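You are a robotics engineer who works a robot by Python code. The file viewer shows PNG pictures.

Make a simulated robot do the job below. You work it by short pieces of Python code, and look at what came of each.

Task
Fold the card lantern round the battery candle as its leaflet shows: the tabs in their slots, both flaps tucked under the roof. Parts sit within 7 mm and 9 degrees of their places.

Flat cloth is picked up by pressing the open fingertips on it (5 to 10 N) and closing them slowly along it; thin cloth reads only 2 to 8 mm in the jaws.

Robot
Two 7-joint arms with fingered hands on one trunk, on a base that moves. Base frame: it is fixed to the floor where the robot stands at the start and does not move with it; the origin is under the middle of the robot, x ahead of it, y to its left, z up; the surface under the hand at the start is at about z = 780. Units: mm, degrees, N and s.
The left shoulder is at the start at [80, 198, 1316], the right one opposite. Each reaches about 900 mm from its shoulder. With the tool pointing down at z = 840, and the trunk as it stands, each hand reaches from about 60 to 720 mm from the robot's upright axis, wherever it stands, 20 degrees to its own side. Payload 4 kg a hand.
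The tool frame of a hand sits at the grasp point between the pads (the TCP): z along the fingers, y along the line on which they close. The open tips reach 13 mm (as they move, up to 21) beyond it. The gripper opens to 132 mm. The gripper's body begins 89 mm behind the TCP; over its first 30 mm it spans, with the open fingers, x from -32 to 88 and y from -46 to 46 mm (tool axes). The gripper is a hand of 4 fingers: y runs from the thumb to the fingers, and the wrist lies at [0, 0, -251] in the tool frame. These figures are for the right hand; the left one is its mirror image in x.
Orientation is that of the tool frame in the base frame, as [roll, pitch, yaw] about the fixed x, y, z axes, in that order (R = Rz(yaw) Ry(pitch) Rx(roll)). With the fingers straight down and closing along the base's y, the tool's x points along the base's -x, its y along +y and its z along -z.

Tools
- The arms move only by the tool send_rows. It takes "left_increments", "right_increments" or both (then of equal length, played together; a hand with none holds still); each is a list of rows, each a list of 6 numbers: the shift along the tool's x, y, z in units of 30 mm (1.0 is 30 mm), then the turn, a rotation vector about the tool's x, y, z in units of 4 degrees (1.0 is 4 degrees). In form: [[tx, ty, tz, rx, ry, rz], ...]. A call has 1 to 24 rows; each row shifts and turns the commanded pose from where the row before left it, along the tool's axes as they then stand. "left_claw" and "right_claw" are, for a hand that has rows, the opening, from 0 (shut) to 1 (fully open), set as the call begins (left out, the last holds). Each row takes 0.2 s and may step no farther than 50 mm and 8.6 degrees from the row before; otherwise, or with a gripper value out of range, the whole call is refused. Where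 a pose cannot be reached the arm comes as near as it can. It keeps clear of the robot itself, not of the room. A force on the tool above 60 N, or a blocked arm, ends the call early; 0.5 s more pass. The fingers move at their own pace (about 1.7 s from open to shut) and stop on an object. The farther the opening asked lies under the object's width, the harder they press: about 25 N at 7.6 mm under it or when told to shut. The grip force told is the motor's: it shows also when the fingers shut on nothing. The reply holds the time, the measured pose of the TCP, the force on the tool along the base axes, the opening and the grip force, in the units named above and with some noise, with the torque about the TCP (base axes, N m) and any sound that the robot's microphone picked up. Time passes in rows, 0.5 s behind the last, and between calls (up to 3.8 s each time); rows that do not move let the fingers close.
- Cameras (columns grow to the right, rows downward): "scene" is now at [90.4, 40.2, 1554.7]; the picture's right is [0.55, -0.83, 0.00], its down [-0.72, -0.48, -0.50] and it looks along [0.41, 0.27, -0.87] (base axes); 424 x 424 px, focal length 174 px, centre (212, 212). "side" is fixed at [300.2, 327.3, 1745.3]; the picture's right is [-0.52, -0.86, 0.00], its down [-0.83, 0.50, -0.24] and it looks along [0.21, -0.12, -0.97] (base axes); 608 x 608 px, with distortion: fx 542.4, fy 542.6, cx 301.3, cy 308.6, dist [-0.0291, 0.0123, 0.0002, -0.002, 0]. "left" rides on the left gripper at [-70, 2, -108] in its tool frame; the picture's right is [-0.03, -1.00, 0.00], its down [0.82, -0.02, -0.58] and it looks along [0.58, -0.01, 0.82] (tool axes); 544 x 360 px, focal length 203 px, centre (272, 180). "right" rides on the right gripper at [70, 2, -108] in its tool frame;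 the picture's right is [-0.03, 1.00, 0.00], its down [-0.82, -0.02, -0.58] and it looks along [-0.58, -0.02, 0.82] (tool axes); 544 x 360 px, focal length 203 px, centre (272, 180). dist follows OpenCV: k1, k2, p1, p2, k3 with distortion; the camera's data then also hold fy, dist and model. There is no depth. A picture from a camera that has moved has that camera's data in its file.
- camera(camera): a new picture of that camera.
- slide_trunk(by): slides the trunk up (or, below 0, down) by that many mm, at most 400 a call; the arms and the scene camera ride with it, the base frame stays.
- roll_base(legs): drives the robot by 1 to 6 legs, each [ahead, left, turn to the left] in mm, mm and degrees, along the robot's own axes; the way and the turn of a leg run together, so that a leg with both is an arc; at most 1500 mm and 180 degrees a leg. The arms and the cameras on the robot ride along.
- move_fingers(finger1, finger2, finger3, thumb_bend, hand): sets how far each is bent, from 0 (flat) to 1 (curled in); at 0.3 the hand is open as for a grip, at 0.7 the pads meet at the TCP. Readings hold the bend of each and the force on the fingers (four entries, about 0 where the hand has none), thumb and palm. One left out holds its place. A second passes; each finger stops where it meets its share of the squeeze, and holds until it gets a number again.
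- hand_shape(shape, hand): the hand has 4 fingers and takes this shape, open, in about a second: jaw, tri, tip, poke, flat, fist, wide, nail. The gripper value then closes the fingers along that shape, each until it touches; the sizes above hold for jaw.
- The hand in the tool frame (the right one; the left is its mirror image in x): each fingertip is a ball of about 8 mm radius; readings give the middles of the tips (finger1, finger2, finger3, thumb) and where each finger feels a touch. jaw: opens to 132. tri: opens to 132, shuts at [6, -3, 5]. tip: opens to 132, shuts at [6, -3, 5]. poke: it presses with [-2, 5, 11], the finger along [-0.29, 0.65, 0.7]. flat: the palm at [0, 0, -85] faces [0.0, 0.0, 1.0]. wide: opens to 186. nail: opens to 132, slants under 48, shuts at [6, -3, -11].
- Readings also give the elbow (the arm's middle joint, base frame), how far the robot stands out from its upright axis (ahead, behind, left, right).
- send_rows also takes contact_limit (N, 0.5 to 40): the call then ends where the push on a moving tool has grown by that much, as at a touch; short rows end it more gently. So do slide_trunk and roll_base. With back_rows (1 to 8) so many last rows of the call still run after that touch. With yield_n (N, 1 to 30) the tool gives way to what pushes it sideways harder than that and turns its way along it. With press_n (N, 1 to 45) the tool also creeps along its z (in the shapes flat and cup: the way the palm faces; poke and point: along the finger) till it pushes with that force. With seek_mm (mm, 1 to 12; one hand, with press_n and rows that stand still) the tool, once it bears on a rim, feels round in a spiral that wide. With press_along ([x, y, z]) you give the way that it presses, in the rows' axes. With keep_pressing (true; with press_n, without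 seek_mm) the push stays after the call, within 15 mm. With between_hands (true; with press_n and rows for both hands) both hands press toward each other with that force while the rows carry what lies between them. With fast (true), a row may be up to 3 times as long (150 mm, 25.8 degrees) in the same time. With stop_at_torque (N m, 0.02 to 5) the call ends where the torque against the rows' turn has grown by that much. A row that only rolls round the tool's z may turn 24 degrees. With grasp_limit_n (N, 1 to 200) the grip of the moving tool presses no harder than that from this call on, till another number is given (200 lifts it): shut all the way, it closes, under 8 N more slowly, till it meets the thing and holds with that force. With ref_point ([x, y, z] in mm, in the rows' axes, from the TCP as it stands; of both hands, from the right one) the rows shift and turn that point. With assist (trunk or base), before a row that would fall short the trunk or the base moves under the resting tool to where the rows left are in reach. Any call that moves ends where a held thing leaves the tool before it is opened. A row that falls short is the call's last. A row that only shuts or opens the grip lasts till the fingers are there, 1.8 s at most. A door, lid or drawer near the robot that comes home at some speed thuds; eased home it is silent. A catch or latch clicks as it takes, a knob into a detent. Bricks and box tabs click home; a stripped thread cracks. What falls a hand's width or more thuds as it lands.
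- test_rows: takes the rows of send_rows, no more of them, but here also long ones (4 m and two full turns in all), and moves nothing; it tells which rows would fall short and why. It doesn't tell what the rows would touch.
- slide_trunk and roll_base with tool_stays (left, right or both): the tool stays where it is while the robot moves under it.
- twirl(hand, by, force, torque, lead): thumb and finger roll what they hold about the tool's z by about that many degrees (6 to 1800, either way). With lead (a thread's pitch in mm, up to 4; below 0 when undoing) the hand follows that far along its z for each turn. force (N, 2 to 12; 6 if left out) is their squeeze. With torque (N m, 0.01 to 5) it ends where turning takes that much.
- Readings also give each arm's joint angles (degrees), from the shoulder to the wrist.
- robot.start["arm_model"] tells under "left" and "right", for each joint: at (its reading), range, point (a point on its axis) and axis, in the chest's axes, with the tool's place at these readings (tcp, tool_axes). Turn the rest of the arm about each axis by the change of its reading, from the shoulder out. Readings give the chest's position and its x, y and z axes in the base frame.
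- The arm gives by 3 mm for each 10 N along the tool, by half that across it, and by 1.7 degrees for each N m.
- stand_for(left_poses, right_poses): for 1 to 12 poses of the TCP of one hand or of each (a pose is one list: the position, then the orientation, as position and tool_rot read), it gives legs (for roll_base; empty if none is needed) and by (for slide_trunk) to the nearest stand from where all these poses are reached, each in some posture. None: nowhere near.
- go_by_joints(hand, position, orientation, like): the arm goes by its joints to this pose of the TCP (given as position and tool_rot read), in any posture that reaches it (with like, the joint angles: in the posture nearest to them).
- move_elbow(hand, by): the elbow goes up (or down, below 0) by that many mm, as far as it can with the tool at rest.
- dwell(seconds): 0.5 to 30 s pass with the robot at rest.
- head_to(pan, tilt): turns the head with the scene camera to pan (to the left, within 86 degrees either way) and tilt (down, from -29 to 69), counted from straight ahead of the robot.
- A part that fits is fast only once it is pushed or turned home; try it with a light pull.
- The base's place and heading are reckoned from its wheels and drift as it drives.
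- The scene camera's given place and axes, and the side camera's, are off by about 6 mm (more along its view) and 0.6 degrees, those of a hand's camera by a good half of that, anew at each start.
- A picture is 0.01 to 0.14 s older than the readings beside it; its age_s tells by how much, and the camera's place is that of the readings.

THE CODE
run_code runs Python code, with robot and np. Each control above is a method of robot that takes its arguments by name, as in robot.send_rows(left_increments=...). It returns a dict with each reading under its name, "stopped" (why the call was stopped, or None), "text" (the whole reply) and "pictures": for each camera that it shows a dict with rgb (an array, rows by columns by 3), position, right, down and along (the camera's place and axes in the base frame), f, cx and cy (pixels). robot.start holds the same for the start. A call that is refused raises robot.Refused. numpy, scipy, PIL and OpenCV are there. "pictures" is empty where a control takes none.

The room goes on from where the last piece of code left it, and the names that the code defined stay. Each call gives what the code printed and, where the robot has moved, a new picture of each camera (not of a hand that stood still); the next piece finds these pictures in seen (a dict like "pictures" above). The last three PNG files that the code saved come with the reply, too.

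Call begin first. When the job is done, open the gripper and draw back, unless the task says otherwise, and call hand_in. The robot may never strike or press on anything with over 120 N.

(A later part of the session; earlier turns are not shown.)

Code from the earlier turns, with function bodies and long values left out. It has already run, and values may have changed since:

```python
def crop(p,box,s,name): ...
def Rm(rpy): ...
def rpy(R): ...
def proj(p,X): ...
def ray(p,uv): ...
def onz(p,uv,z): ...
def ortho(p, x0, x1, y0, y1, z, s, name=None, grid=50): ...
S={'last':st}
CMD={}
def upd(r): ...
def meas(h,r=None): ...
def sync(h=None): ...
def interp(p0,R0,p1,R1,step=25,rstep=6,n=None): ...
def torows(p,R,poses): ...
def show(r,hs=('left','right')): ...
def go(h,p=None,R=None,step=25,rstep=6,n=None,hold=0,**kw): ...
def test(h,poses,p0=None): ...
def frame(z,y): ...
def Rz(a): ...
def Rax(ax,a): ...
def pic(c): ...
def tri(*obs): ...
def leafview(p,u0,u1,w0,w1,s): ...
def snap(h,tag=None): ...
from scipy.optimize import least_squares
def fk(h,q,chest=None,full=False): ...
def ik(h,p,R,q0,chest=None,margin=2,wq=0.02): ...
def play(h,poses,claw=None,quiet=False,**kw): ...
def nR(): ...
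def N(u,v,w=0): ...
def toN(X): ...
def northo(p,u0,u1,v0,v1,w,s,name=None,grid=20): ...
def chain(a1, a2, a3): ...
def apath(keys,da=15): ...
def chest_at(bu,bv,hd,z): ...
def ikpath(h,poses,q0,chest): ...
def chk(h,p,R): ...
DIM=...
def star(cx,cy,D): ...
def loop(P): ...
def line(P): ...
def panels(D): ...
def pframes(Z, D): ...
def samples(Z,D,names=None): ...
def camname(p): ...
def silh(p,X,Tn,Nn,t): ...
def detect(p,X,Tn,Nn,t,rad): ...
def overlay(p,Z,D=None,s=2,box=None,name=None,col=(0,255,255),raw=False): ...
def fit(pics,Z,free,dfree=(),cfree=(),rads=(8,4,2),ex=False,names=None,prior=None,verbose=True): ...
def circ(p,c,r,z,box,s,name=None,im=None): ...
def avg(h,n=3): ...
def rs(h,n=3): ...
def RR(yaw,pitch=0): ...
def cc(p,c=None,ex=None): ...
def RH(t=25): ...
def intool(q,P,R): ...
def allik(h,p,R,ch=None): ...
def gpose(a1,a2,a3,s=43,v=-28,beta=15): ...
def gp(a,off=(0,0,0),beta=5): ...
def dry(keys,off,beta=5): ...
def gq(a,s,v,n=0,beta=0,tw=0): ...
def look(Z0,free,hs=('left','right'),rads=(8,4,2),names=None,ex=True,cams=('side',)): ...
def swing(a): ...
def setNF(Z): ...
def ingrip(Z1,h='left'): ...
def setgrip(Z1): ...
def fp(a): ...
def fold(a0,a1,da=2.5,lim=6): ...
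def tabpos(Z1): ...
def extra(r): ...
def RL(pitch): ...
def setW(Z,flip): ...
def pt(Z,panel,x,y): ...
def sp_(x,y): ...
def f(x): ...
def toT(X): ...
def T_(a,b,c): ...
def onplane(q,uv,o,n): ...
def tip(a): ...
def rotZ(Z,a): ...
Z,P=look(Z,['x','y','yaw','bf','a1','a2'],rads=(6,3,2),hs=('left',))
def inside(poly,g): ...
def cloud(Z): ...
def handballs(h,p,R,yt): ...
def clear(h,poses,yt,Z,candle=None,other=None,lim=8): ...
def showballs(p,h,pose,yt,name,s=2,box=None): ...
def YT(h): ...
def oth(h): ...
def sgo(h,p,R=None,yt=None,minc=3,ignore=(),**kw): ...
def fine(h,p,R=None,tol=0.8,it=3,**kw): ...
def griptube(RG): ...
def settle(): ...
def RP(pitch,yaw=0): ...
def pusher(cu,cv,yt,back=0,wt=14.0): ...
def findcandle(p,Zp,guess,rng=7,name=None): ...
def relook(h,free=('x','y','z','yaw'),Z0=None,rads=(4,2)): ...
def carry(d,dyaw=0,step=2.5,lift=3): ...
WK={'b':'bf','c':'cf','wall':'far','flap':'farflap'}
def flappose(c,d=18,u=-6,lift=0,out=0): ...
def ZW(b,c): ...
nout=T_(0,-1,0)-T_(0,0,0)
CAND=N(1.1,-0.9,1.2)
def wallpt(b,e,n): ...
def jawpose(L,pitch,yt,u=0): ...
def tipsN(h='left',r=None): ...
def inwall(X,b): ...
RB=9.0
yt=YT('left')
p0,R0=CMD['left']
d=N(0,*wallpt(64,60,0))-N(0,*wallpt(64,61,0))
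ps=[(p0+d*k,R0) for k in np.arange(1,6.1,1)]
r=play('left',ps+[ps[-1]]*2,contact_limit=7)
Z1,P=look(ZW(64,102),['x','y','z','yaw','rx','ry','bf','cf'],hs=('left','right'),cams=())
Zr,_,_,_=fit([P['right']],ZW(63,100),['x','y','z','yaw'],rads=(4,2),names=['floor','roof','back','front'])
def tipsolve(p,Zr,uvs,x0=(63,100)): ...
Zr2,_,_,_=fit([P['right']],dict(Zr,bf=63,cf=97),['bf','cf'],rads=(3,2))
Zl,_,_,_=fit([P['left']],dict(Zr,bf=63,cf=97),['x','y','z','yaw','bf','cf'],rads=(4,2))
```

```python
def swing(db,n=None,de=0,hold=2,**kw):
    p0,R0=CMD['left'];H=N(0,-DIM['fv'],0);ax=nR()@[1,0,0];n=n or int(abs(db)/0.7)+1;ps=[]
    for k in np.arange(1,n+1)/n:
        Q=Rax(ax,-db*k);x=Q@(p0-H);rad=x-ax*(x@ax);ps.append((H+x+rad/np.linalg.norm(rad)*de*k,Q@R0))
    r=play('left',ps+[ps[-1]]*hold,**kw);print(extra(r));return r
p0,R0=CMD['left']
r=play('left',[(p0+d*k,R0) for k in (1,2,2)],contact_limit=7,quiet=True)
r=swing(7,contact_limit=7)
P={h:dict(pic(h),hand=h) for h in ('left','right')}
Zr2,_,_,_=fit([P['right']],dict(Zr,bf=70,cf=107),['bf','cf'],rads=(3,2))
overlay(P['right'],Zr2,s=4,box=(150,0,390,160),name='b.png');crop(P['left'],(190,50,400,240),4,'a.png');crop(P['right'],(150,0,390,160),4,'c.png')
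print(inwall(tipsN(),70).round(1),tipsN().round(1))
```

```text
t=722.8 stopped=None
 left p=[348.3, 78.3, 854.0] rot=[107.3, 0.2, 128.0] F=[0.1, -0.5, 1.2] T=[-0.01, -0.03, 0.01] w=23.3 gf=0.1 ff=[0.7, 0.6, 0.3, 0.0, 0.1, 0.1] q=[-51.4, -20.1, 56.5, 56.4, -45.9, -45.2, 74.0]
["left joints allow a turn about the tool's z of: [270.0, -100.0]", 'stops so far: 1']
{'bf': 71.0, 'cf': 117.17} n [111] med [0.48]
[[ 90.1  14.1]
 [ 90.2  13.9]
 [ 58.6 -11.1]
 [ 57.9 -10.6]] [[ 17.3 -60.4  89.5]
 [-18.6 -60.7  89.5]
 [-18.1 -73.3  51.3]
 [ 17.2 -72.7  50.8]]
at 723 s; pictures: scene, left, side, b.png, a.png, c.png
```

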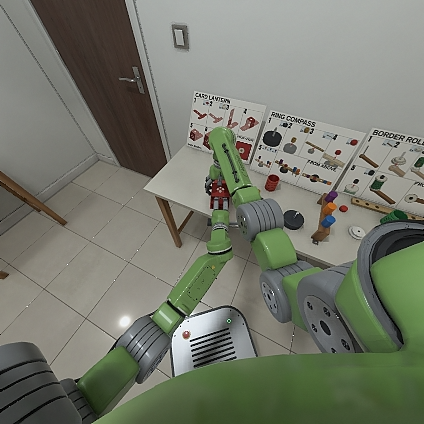

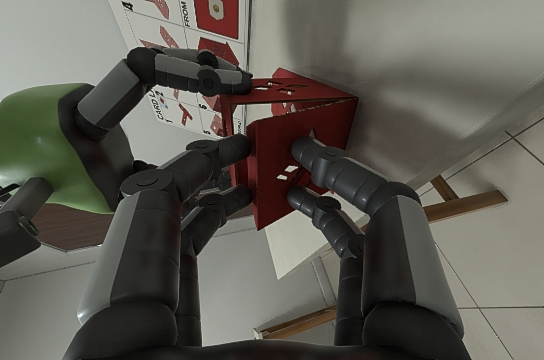

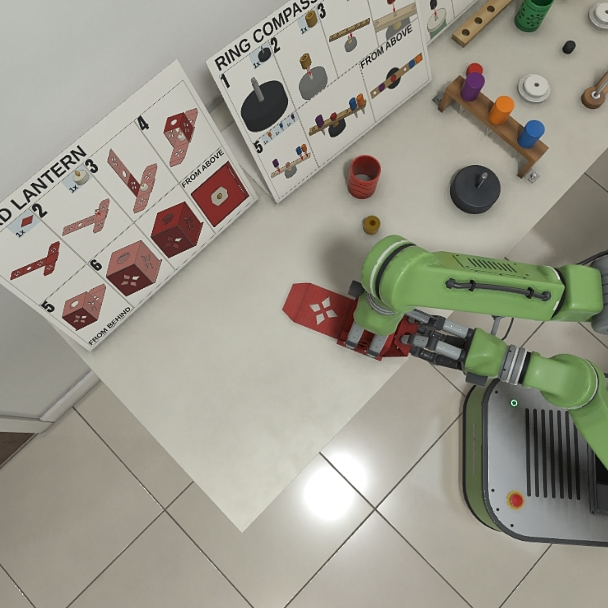

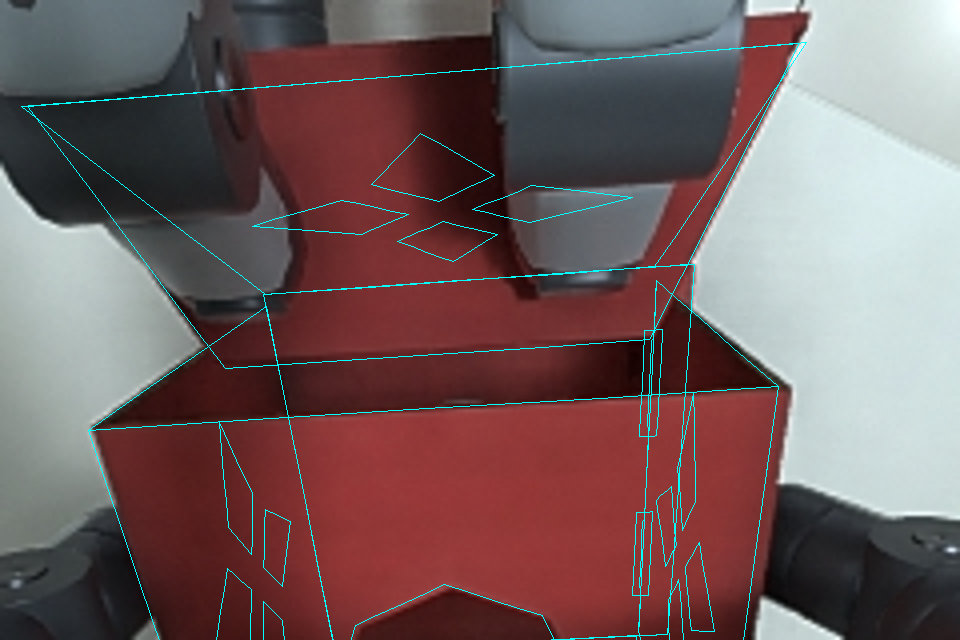

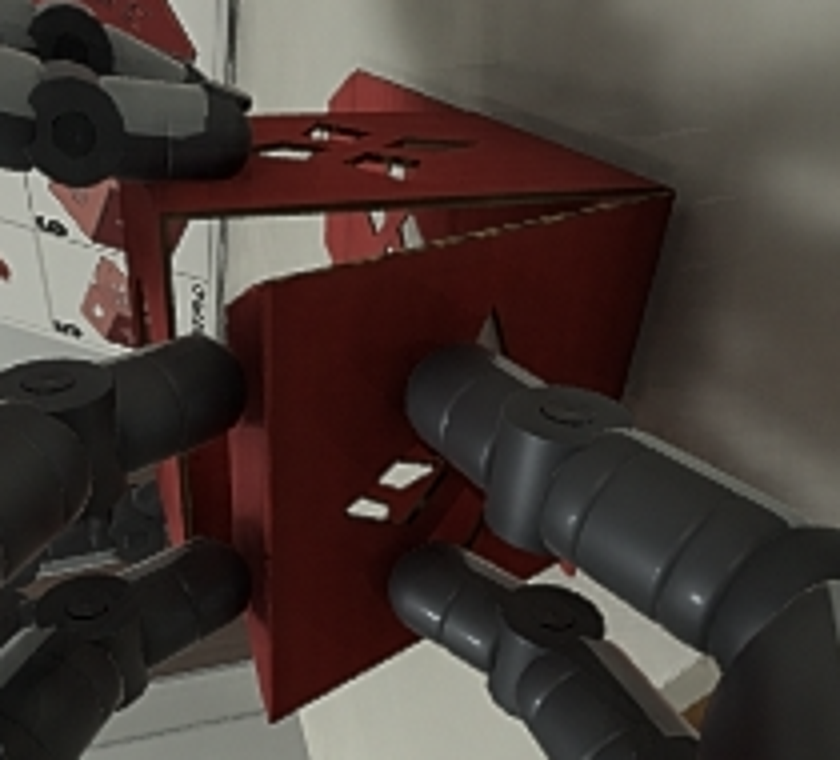

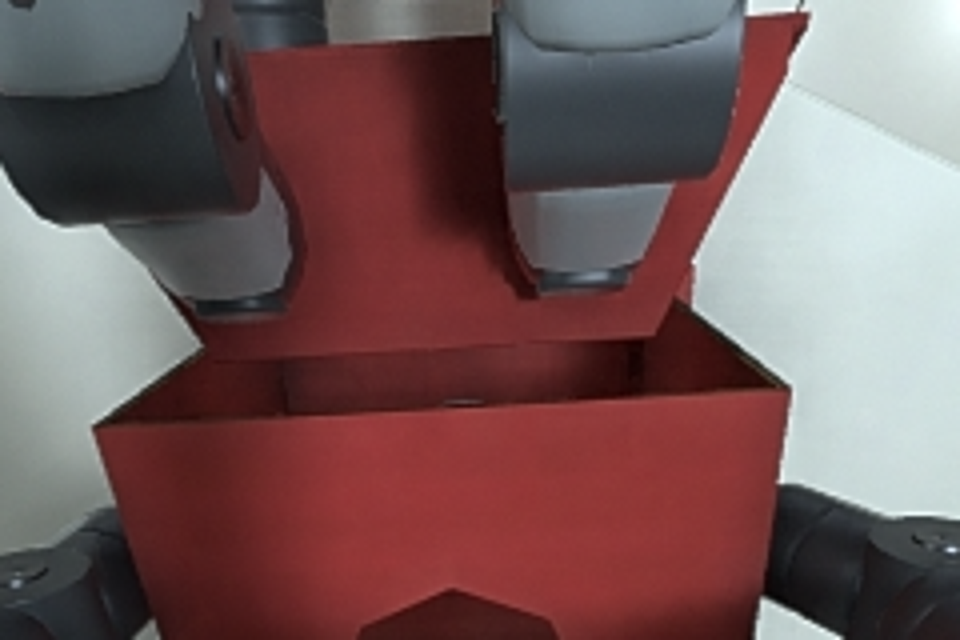

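```python
r=swing(5.5,de=1.5,contact_limit=5)
P={h:dict(pic(h),hand=h) for h in ('left','right')}
crop(P['left'],(170,50,380,240),4,'a.png');crop(P['right'],(150,0,390,160),4,'c.png')
print(inwall(tipsN(),75.5).round(1),tipsN().round(1))
clear('left',[meas('left')],YT('left'),ZW(75.5,108),CAND,oth('left'),lim=30)
```

```text
t=724.9 stopped=None
 left p=[355.4, 82.5, 857.6] rot=[113.1, 0.1, 127.9] F=[-0.8, -0.2, 0.7] T=[-0.01, 0.02, -0.01] w=23.6 gf=0.1 ff=[0.4, 0.6, 0.5, 0.0, 0.2, 0.0] q=[-50.3, -19.6, 62.0, 53.2, -34.1, -49.8, 65.5]
["left joints allow a turn about the tool's z of: [250.0, -110.0]", 'stops so far: 1']
[[90.8 15.6]
 [91.  15.4]
 [59.5 -9.7]
 [58.8 -9.4]] [[ 18.4 -50.5  91.8]
 [-17.5 -50.7  92. ]
 [-17.1 -67.2  55.2]
 [ 18.2 -66.6  54.6]]
clear left [(-2.5, 'f1', 'farflap', 0), (-2.5, 'f2', 'farflap', 0), (-1.2, 'f3', 'far', 0), (-1.2, 'th', 'far', 0), (-0.2, 'f2', 'roof', 0), (-0.1, 'f1', 'roof', 0), (4.2, 'f1', 'far', 0), (4.2, 'f2', 'far', 0), (14.2, 'f1', 'back', 0), (14.2, 'f2', 'front', 0), (19.6, 'f3', 'farflap', 0), (19.6, 'th', 'farflap', 0), (21.6, 'f1', 'otherhand', 0), (23.5, 'th', 'back', 0), (24.0, 'f3', 'front', 0), (28.8, 'f2', 'otherhand', 0)]
at 725 s; pictures: scene, left, side, a.png, c.png
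```

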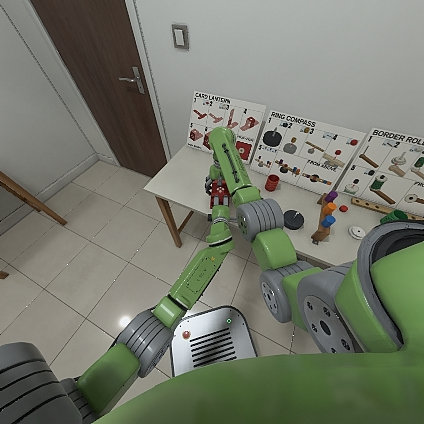

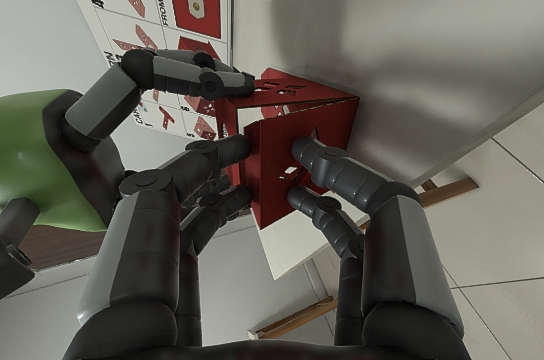

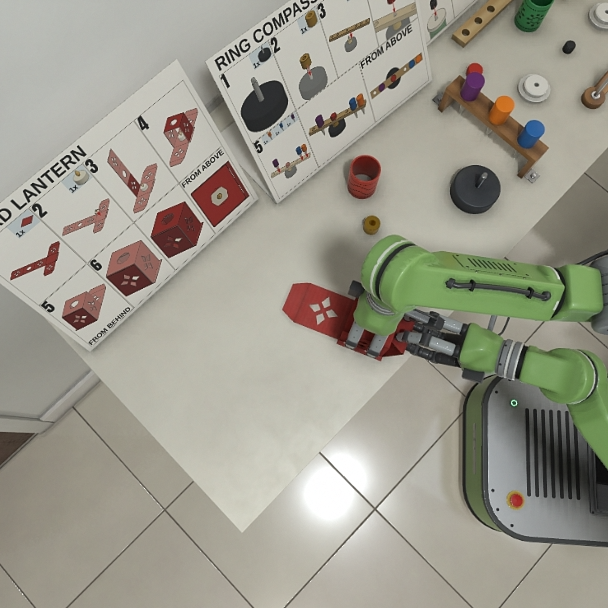

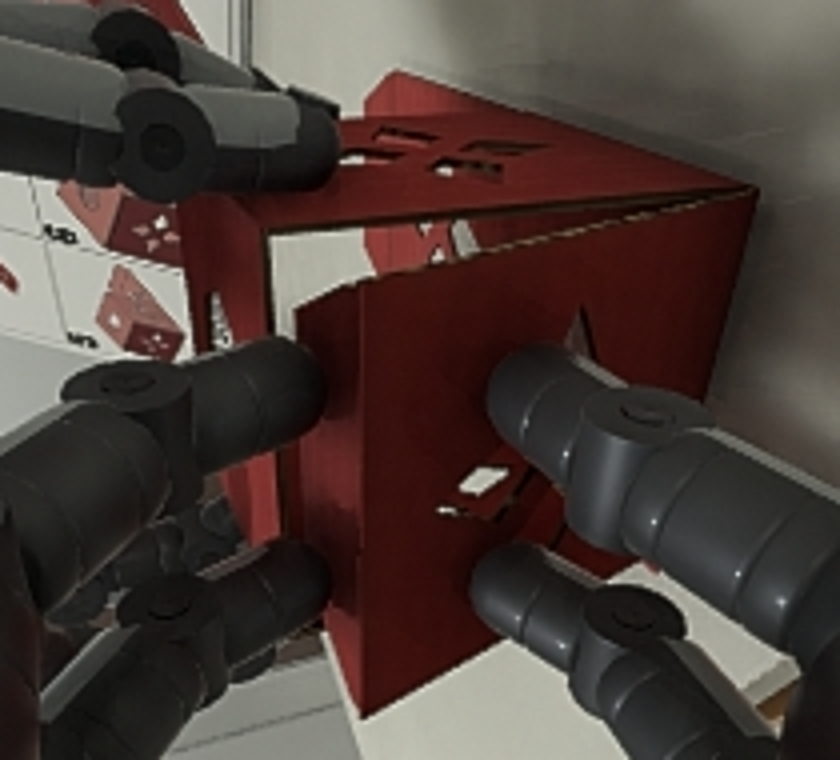

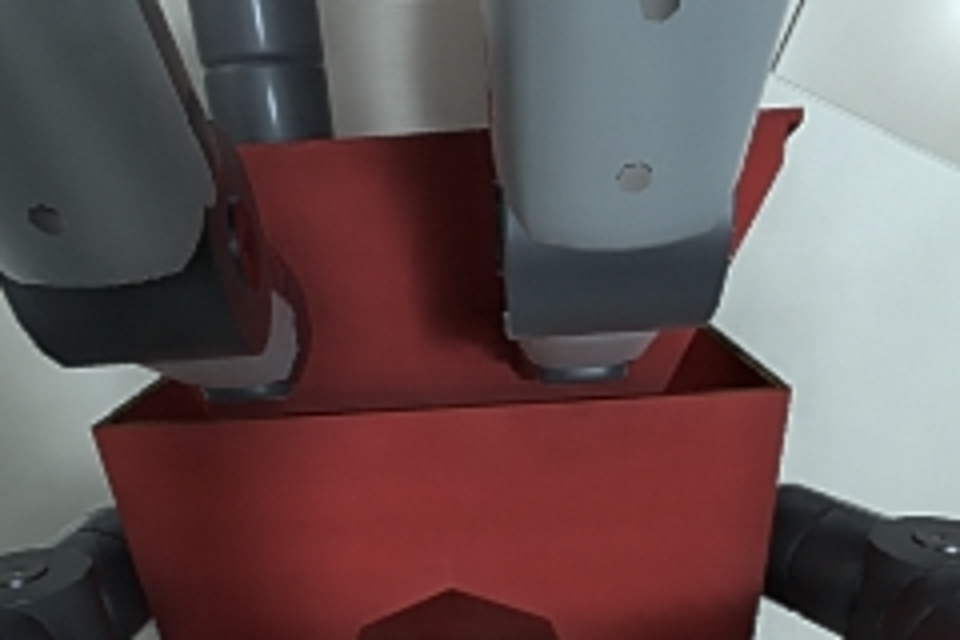

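```python
yt=20.1
def Lpath(keys,n=5):
    out=[]
    for a,b in zip(keys[:-1],keys[1:]):
        for k in np.arange(1,n+1)/n:
            x=np.array(a)*(1-k)+np.array(b)*k;out.append(jawpose(wallpt(x[0],x[1],-9.5),x[2],yt))
    return out
ps=Lpath([(75.8,59,23),(79,60.2,20.7),(81,65.8,21),(84,68,20)],4)
clear('left',ps,yt,ZW(0,0),None,oth('left'),lim=20)
r=play('left',ps+[ps[-1]]*2,contact_limit=6);print(extra(r))
P={h:dict(pic(h),hand=h) for h in ('left','right')}
crop(P['left'],(170,50,380,240),4,'a.png');crop(P['right'],(150,0,390,160),4,'c.png')
print(inwall(tipsN(),84).round(1),tipsN().round(1))
```

```text
clear left [(-0.4, 'f2', 'roof', 2), (-0.3, 'f1', 'roof', 1), (13.3, 'f2', 'front', 1), (14.9, 'f1', 'back', 3), (17.8, 'f1', 'otherhand', 11), (18.3, 'f3', 'front', 11), (19.2, 'th', 'back', 11), (19.3, 'th', 'roof', 11), (19.5, 'f3', 'roof', 11)]
t=727.9 stopped=None
 left p=[359.3, 86.6, 870.3] rot=[110.2, -0.2, 128.0] F=[0.0, -0.1, -0.7] T=[-0.03, -0.01, 0.01] w=23.7 gf=0.1 ff=[0.1, 0.0, 0.5, 0.0, 0.0, 0.0] q=[-50.3, -18.7, 60.8, 54.0, -37.5, -48.4, 66.9]
["left joints allow a turn about the tool's z of: [260.0, -110.0]", 'stops so far: 1']
[[103.9   7. ]
 [105.2   7.9]
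 [ 69.3 -10.5]
 [ 68.5 -10. ]] [[ 19.  -46.8 104.1]
 [-18.3 -46.  105.4]
 [-18.  -60.6  67.8]
 [ 17.3 -59.9  67. ]]
at 728 s; pictures: scene, left, side, a.png, c.png
```

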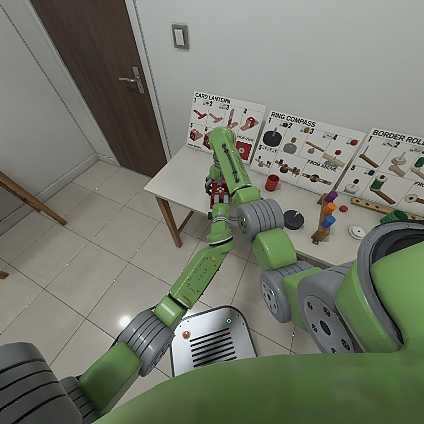

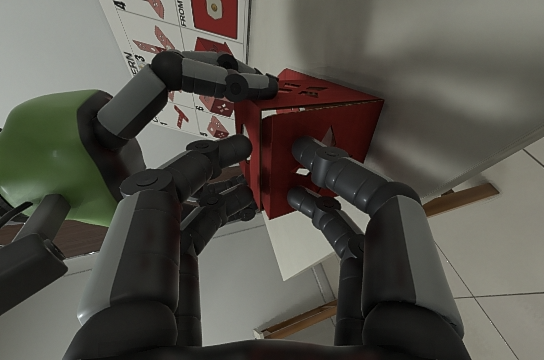

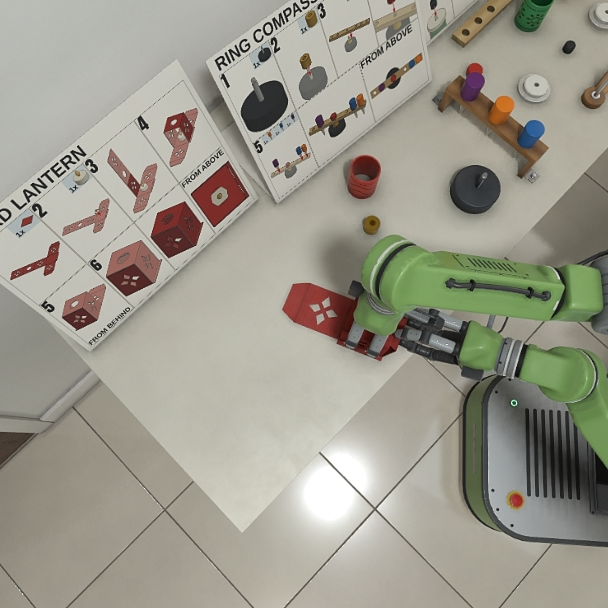

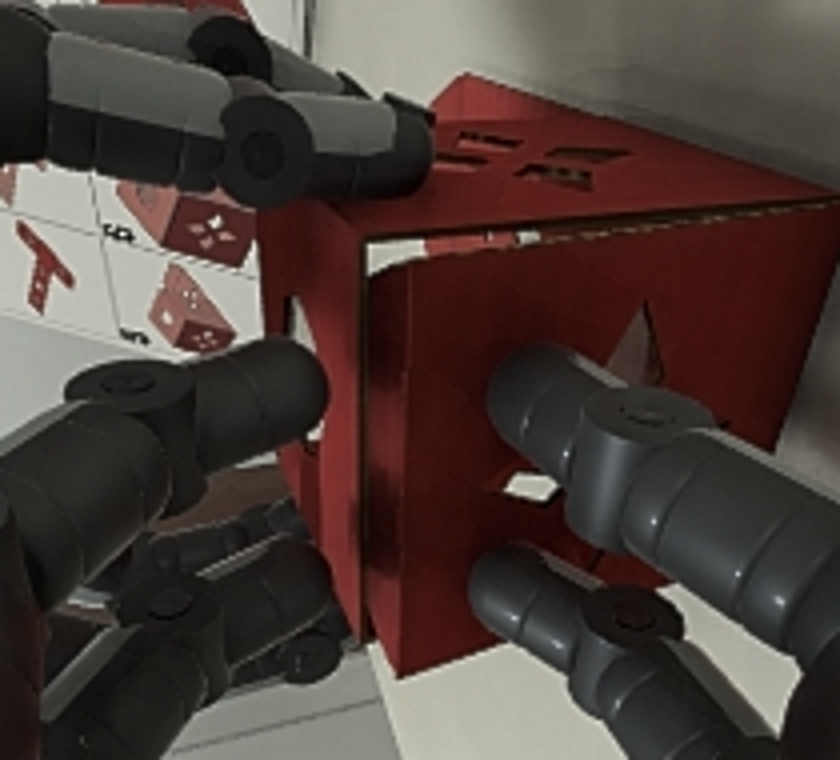

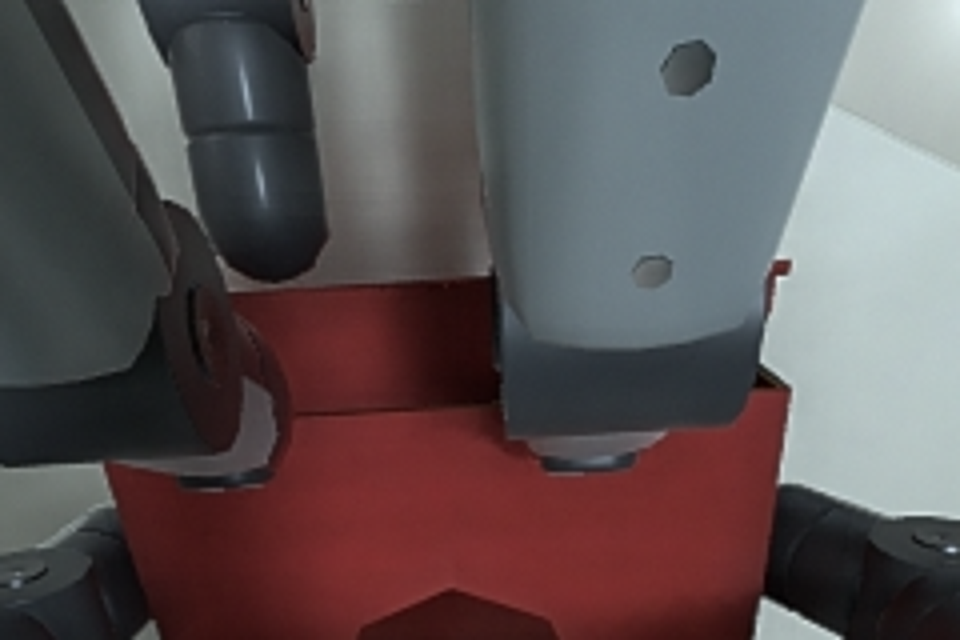

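```python
p0,R0=CMD['left'];dv=nR()@[0,1,0]
for k0 in (0,5):
    ps=[(p0+dv*k+np.array([0,0,.25*k]),R0) for k in np.arange(k0+1,k0+5.1,1)]
    r=play('left',ps+[ps[-1]]*2,contact_limit=4);print(extra(r));print(tipsN().round(1),r['right_force'])
    if r['stopped']: break
P={h:dict(pic(h),hand=h) for h in ('left','right')}
crop(P['left'],(170,50,380,240),4,'a.png');crop(P['right'],(150,0,390,160),4,'c.png')
```

```text
t=729.5 stopped=None
 left p=[362.9, 89.9, 872.2] rot=[110.3, -0.1, 128.0] F=[-2.0, -2.7, 0.2] T=[-0.03, 0.05, 0.04] w=22.8 gf=0.1 ff=[0.0, 0.0, 3.0, 0.0, 0.0, 0.0] q=[-49.9, -17.8, 60.7, 53.3, -37.0, -48.2, 66.3]
["left joints allow a turn about the tool's z of: [260.0, -110.0]", 'stops so far: 1']
[[ 18.6 -41.9 106. ]
 [-18.7 -41.1 107.2]
 [-18.4 -53.2  70.6]
 [ 16.9 -55.1  69. ]] [2.3, 2.9, 0.2]
t=731.1 stopped=None
 left p=[366.7, 92.3, 872.3] rot=[110.5, -0.3, 128.2] F=[-3.0, -1.5, 0.3] T=[-0.01, 0.07, 0.06] w=23.6 gf=0.1 ff=[0.0, 0.0, 3.9, 0.1, 0.1, 0.0] q=[-49.6, -16.7, 60.4, 52.4, -36.7, -48.0, 65.8]
["left joints allow a turn about the tool's z of: [260.0, -110.0]", 'stops so far: 1']
[[ 19.1 -37.3 106. ]
 [-18.2 -36.6 107.4]
 [-18.  -50.3  70.3]
 [ 17.3 -50.7  69. ]] [3.6, 2.0, 0.7]
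at 731 s; pictures: scene, left, side, a.png, c.png
```

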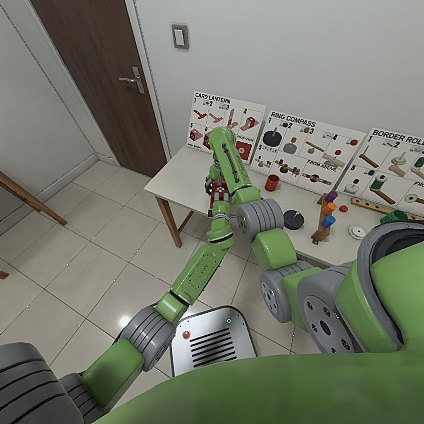

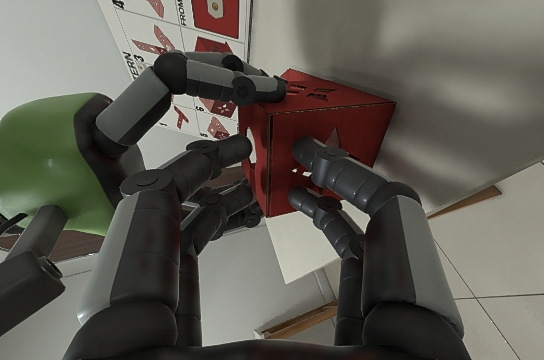

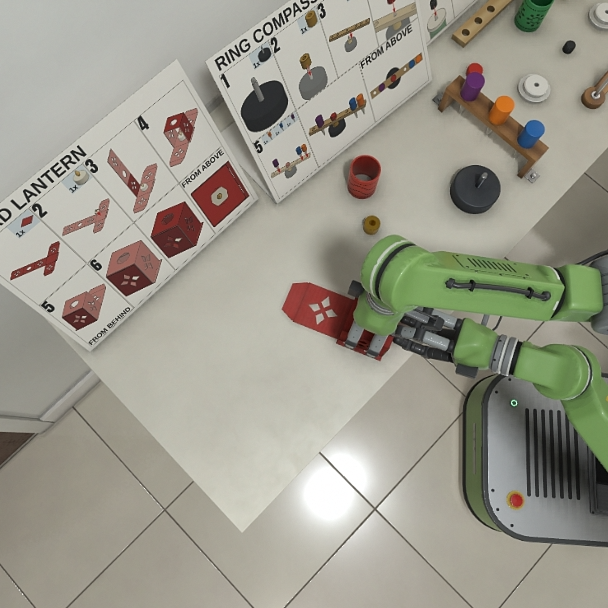

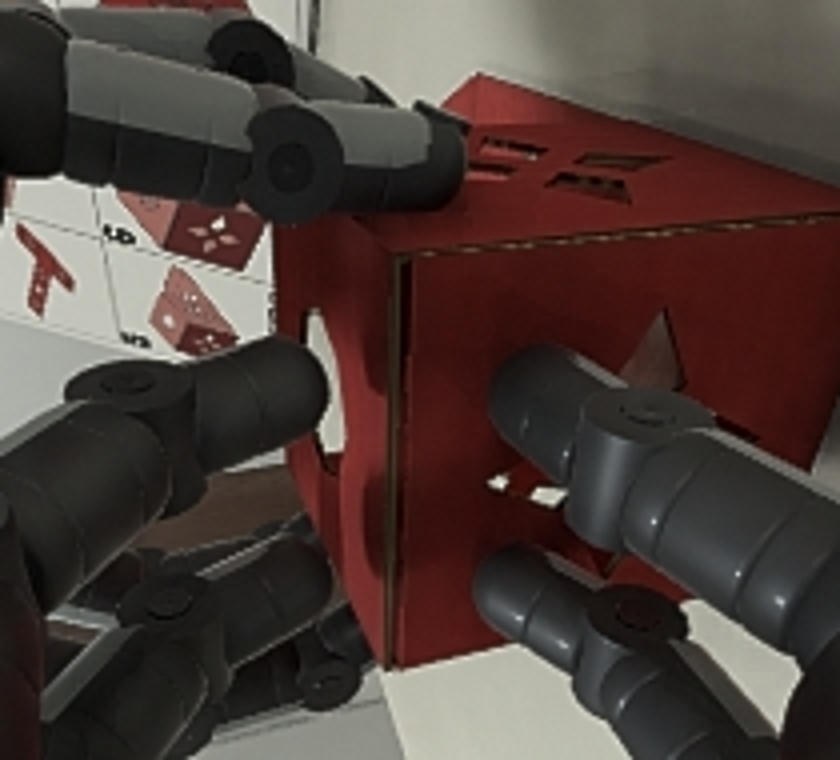

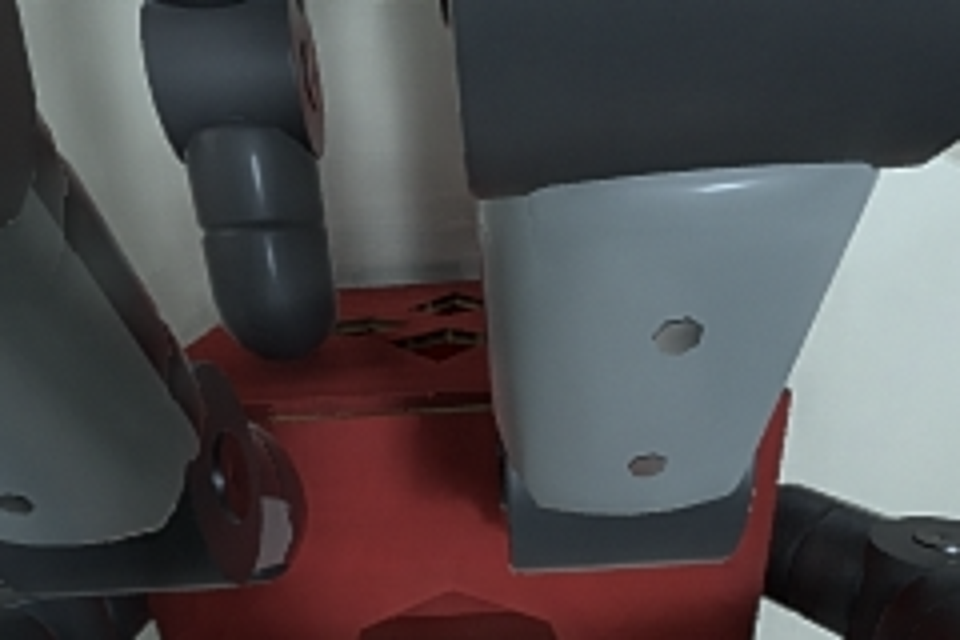

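```python
Zl,_,_,_=fit([P['left']],dict(Zr,bf=90,cf=90),['x','y','z','yaw','bf'],rads=(6,4,2))
overlay(P['left'],Zl,s=4,box=(200,50,410,240),name='a.png')
p0,R0=CMD['left']
for k in (1,2,3):
    r=play('left',[(p0+dv*k,R0)]*4,quiet=True);print(k,r['left_finger forces'],r.get('left_mean force'),toN(r['left_position']).round(1),toN(r['right_position']).round(1),extra(r))
    if max(r['left_finger forces'])>5.5: break
P={h:dict(pic(h),hand=h) for h in ('left','right')}
Zl,_,_,_=fit([P['left']],Zl,['x','y','z','yaw','bf'],rads=(4,2))
crop(P['left'],(200,50,410,240),4,'b.png');crop(P['right'],(150,0,390,160),4,'c.png')
```

```text
{'x': 401.76, 'y': 122.97, 'z': 780.35, 'yaw': 127.64, 'bf': 91.74} n [80] med [0.18]
1 [0.1, 0.0, 5.7, 0.1, 0.0, 0.0] [-4.55, -2.3, 0.49] [  0.4 -48.   88.6] [-4.3  2.8 84.1] ["left joints allow a turn about the tool's z of: [260.0, -110.0]", 'stops so far: 1']
{'x': 402.02, 'y': 122.58, 'z': 780.52, 'yaw': 127.44, 'bf': 92.01} n [83] med [0.19]
at 732 s; pictures: scene, side, a.png, b.png, c.png
```

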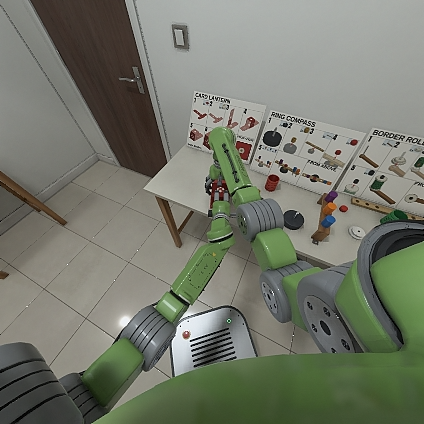

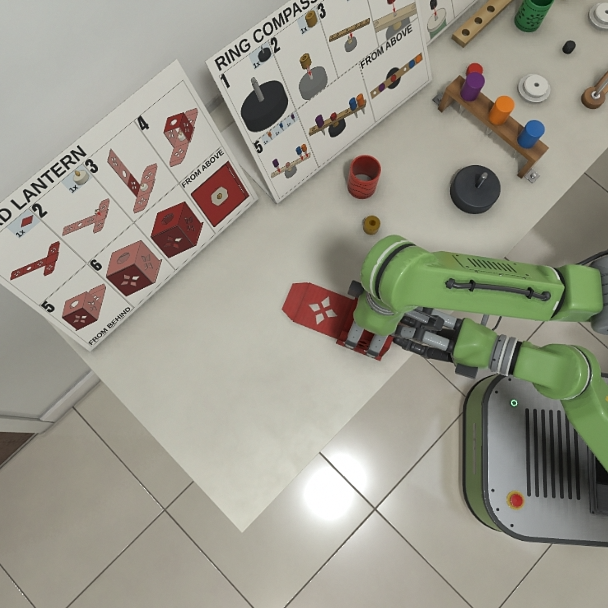

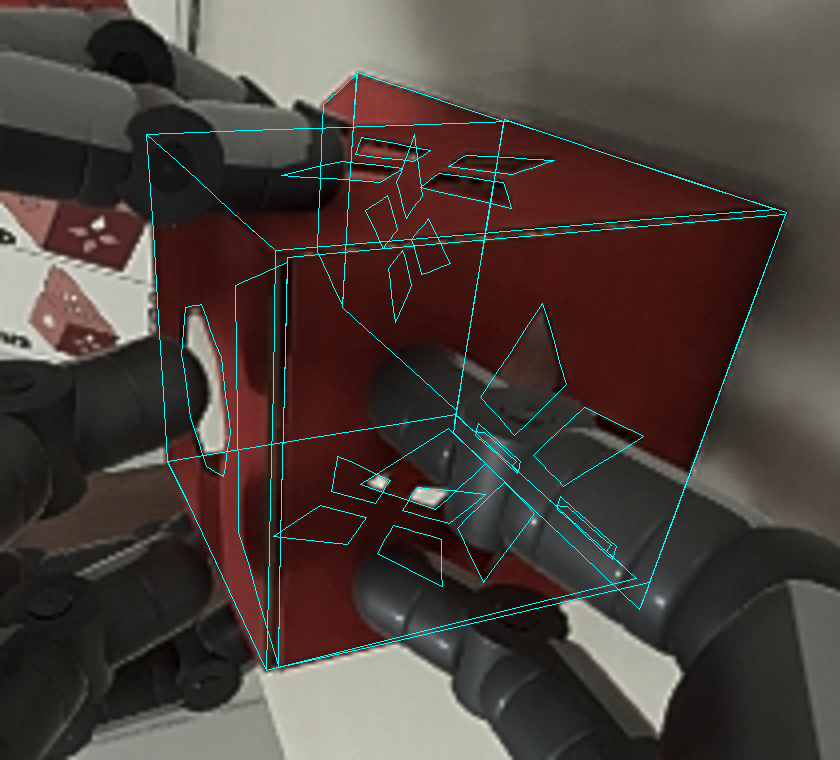

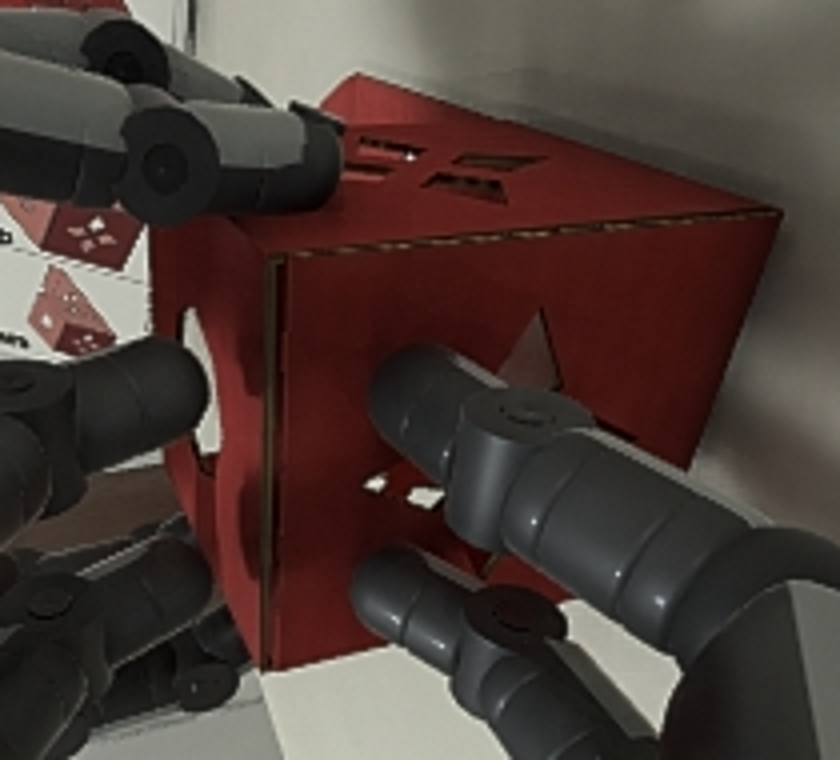

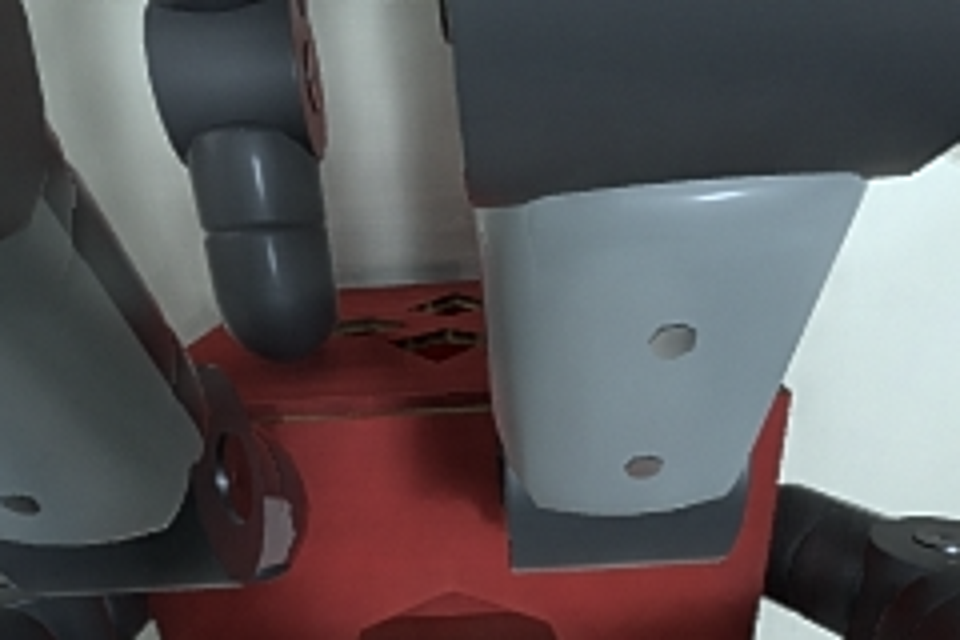

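```python
p0,R0=CMD['left']
r=play('left',[(p0-dv*k,R0) for k in (2,4,7,10,15,22,30,40,40,40)]);print(extra(r))
r=upd(robot.dwell(seconds=3));print(extra(r))
Z1,P=look(ZW(90,90),['x','y','z','yaw','rx','ry','bf'],hs=('left','right'),cams=(),rads=(4,2))
overlay(P['left'],Z1,s=4,box=(200,50,410,240),name='a.png');crop(P['left'],(200,50,410,240),4,'b.png');crop(P['right'],(150,0,390,240),4,'c.png')
```

```text
t=734.3 stopped=None
 left p=[337.0, 68.7, 873.4] rot=[110.2, -0.1, 127.9] F=[-1.0, -0.4, 0.9] T=[0.05, -0.01, 0.01] w=23.0 gf=0.2 ff=[0.0, 0.1, 0.0, 0.0, 0.1, 0.0] q=[-52.7, -24.7, 62.7, 59.2, -37.6, -51.3, 68.7]
["left joints allow a turn about the tool's z of: [250.0, -110.0]", 'stops so far: 1']
['stops so far: 1']
{'x': 402.33, 'y': 122.65, 'z': 782.75, 'yaw': 127.8, 'rx': -0.15, 'ry': 0.18, 'bf': 92.1} n [92, 145] med [0.19, 0.38]
at 737 s; pictures: scene, left, side, a.png, b.png, c.png
```

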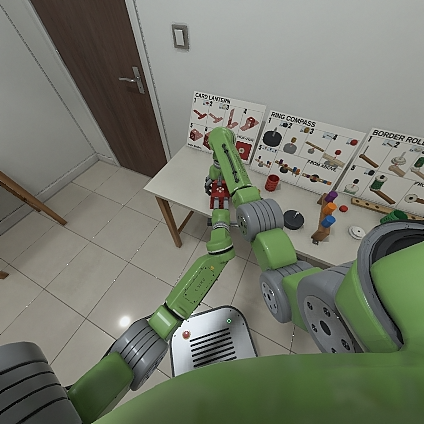

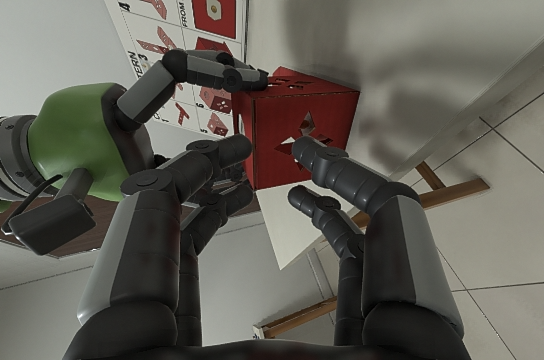

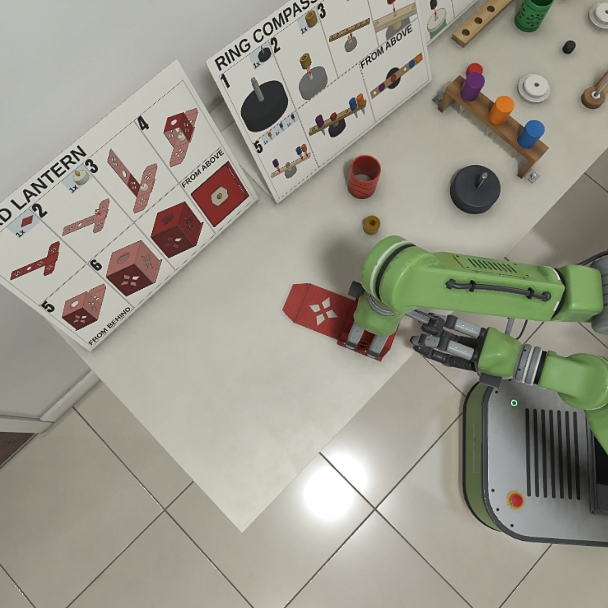

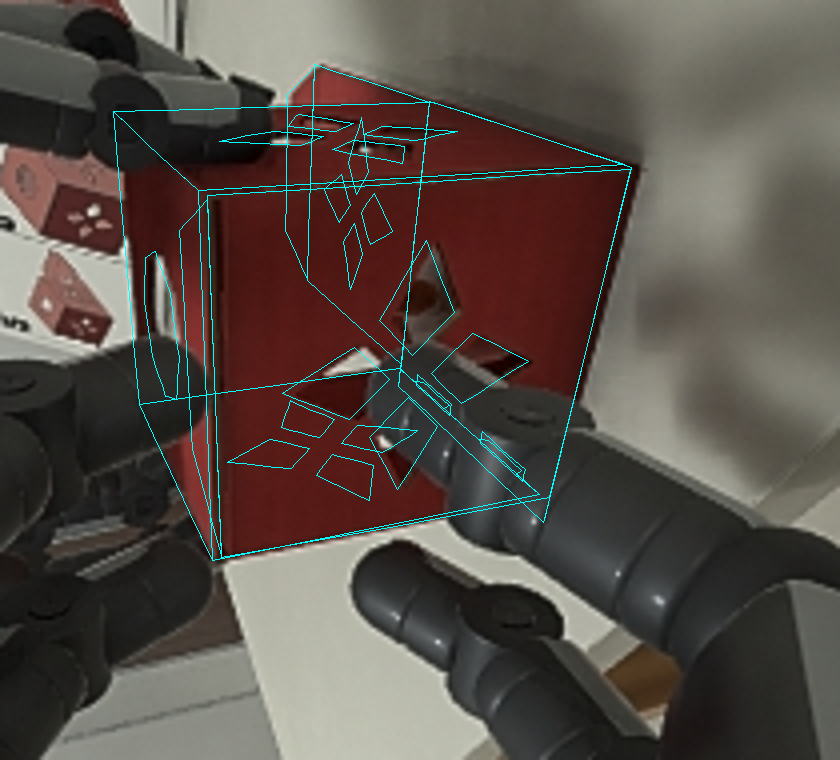

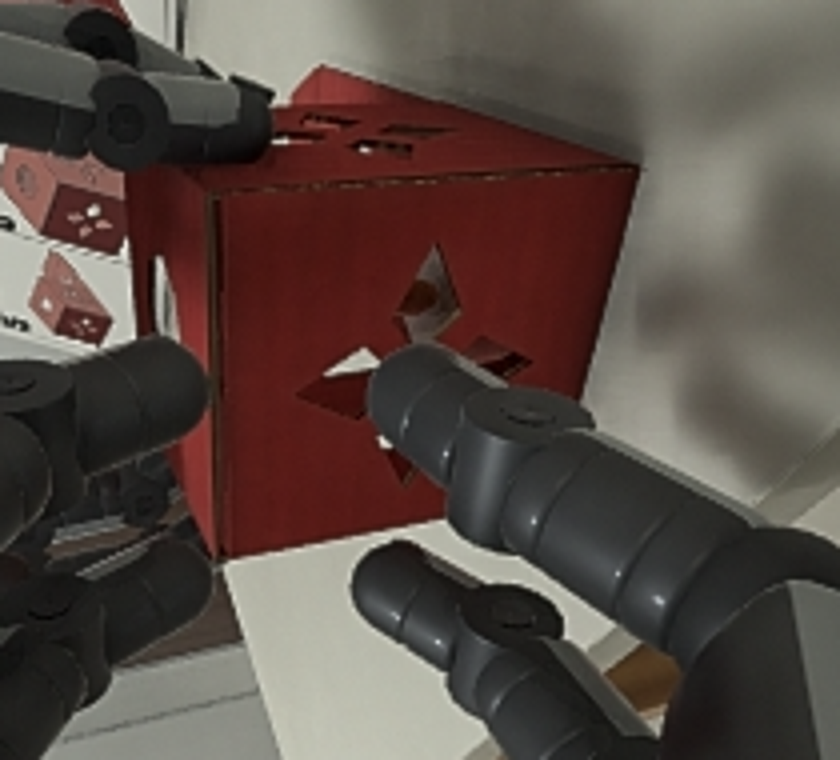

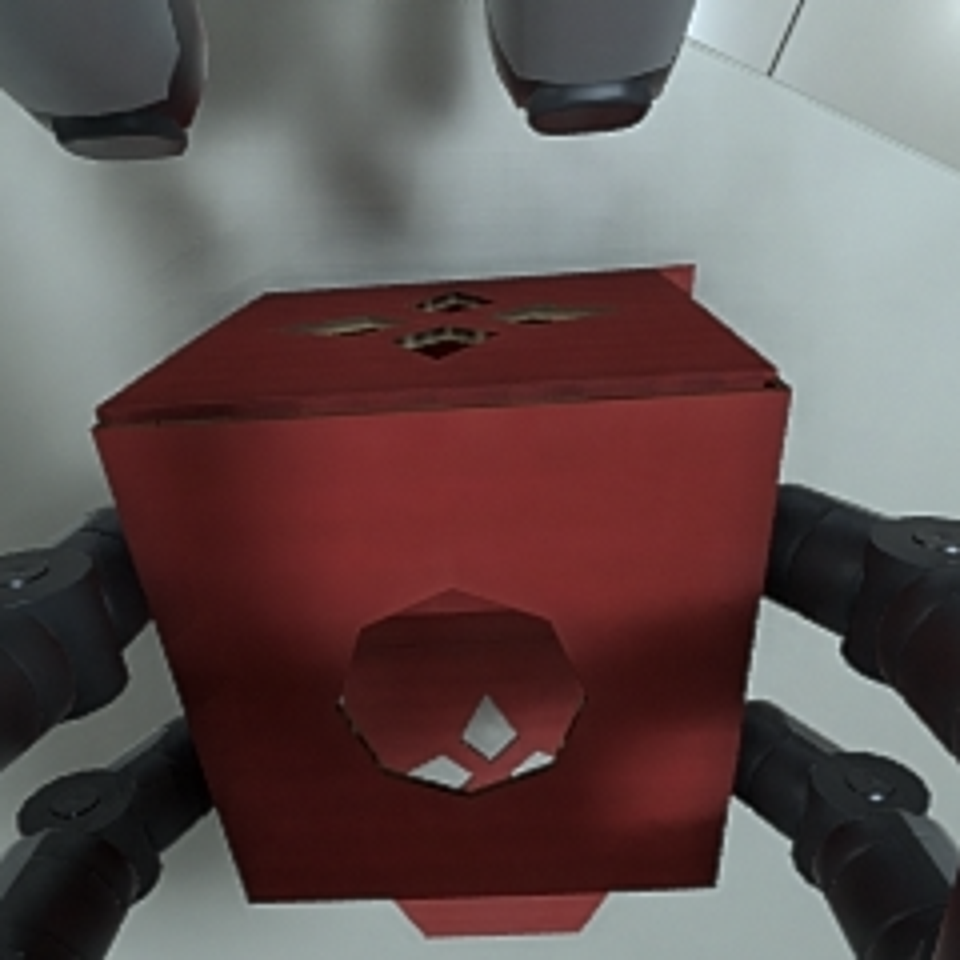

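```python
Z.update(x=403.3,y=122.6,yaw=127.8,bf=90,cf=90,z=781.9);setW(Z,True);CAND=N(1.1,-0.9,1.2)
rs('left');sgo('left',N(-20,-225,110),RL(20),step=20)
rs('right');p0,Q0=CMD['right'];print(toN(p0),toT(N(0,0)))
dd=-nout*(119-toT(N(0,0))[1]);print(dd)
ps=[(p0+[0,0,4]+dd*k**3,Rz(-180*k)@Q0) for k in np.arange(1,25)/24]
test('right',ps);print(extra(S['last']))
for k in np.arange(0,1.01,.1):
    Zk=dict(Z,x=Z['x']+dd[0]*k**3,y=Z['y']+dd[1]*k**3,yaw=Z['yaw']-180*k);C=np.vstack(list(cloud(Zk).values()))
    print(round(k,1),np.linalg.norm(C[:,:2]-[575,5],axis=1).min().round(),end=' | ')
```

```text
clear left []
t=741.0 stopped=None
 left p=[214.0, 1.7, 892.4] rot=[109.9, -0.1, 127.9] F=[0.6, -0.9, 0.1] T=[0.01, 0.01, -0.02] w=23.0 gf=0.2 ff=[0.2, 0.1, 0.1, 0.1, 0.1, 0.0] q=[-66.6, -53.0, 67.1, 84.1, -41.3, -65.3, 82.2]
[-4.05  2.13 82.07] [-20.48  91.54   1.2 ]
[26.53  7.11 -0.  ]
every row is in reach
right fingertips at the last pose, as now bent (base frame): [[470.0, 108.0, 864.0], [442.0, 85.0, 864.0], [387.0, 160.0, 864.0], [415.0, 183.0, 865.0]]
['stops so far: 1']
0.0 158.0 | 0.1 129.0 | 0.2 91.0 | 0.3 55.0 | 0.4 49.0 | 0.5 52.0 | 0.6 85.0 | 0.7 119.0 | 0.8 141.0 | 0.9 147.0 | 1.0 139.0 |
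at 742 s; pictures: scene, left, side
```

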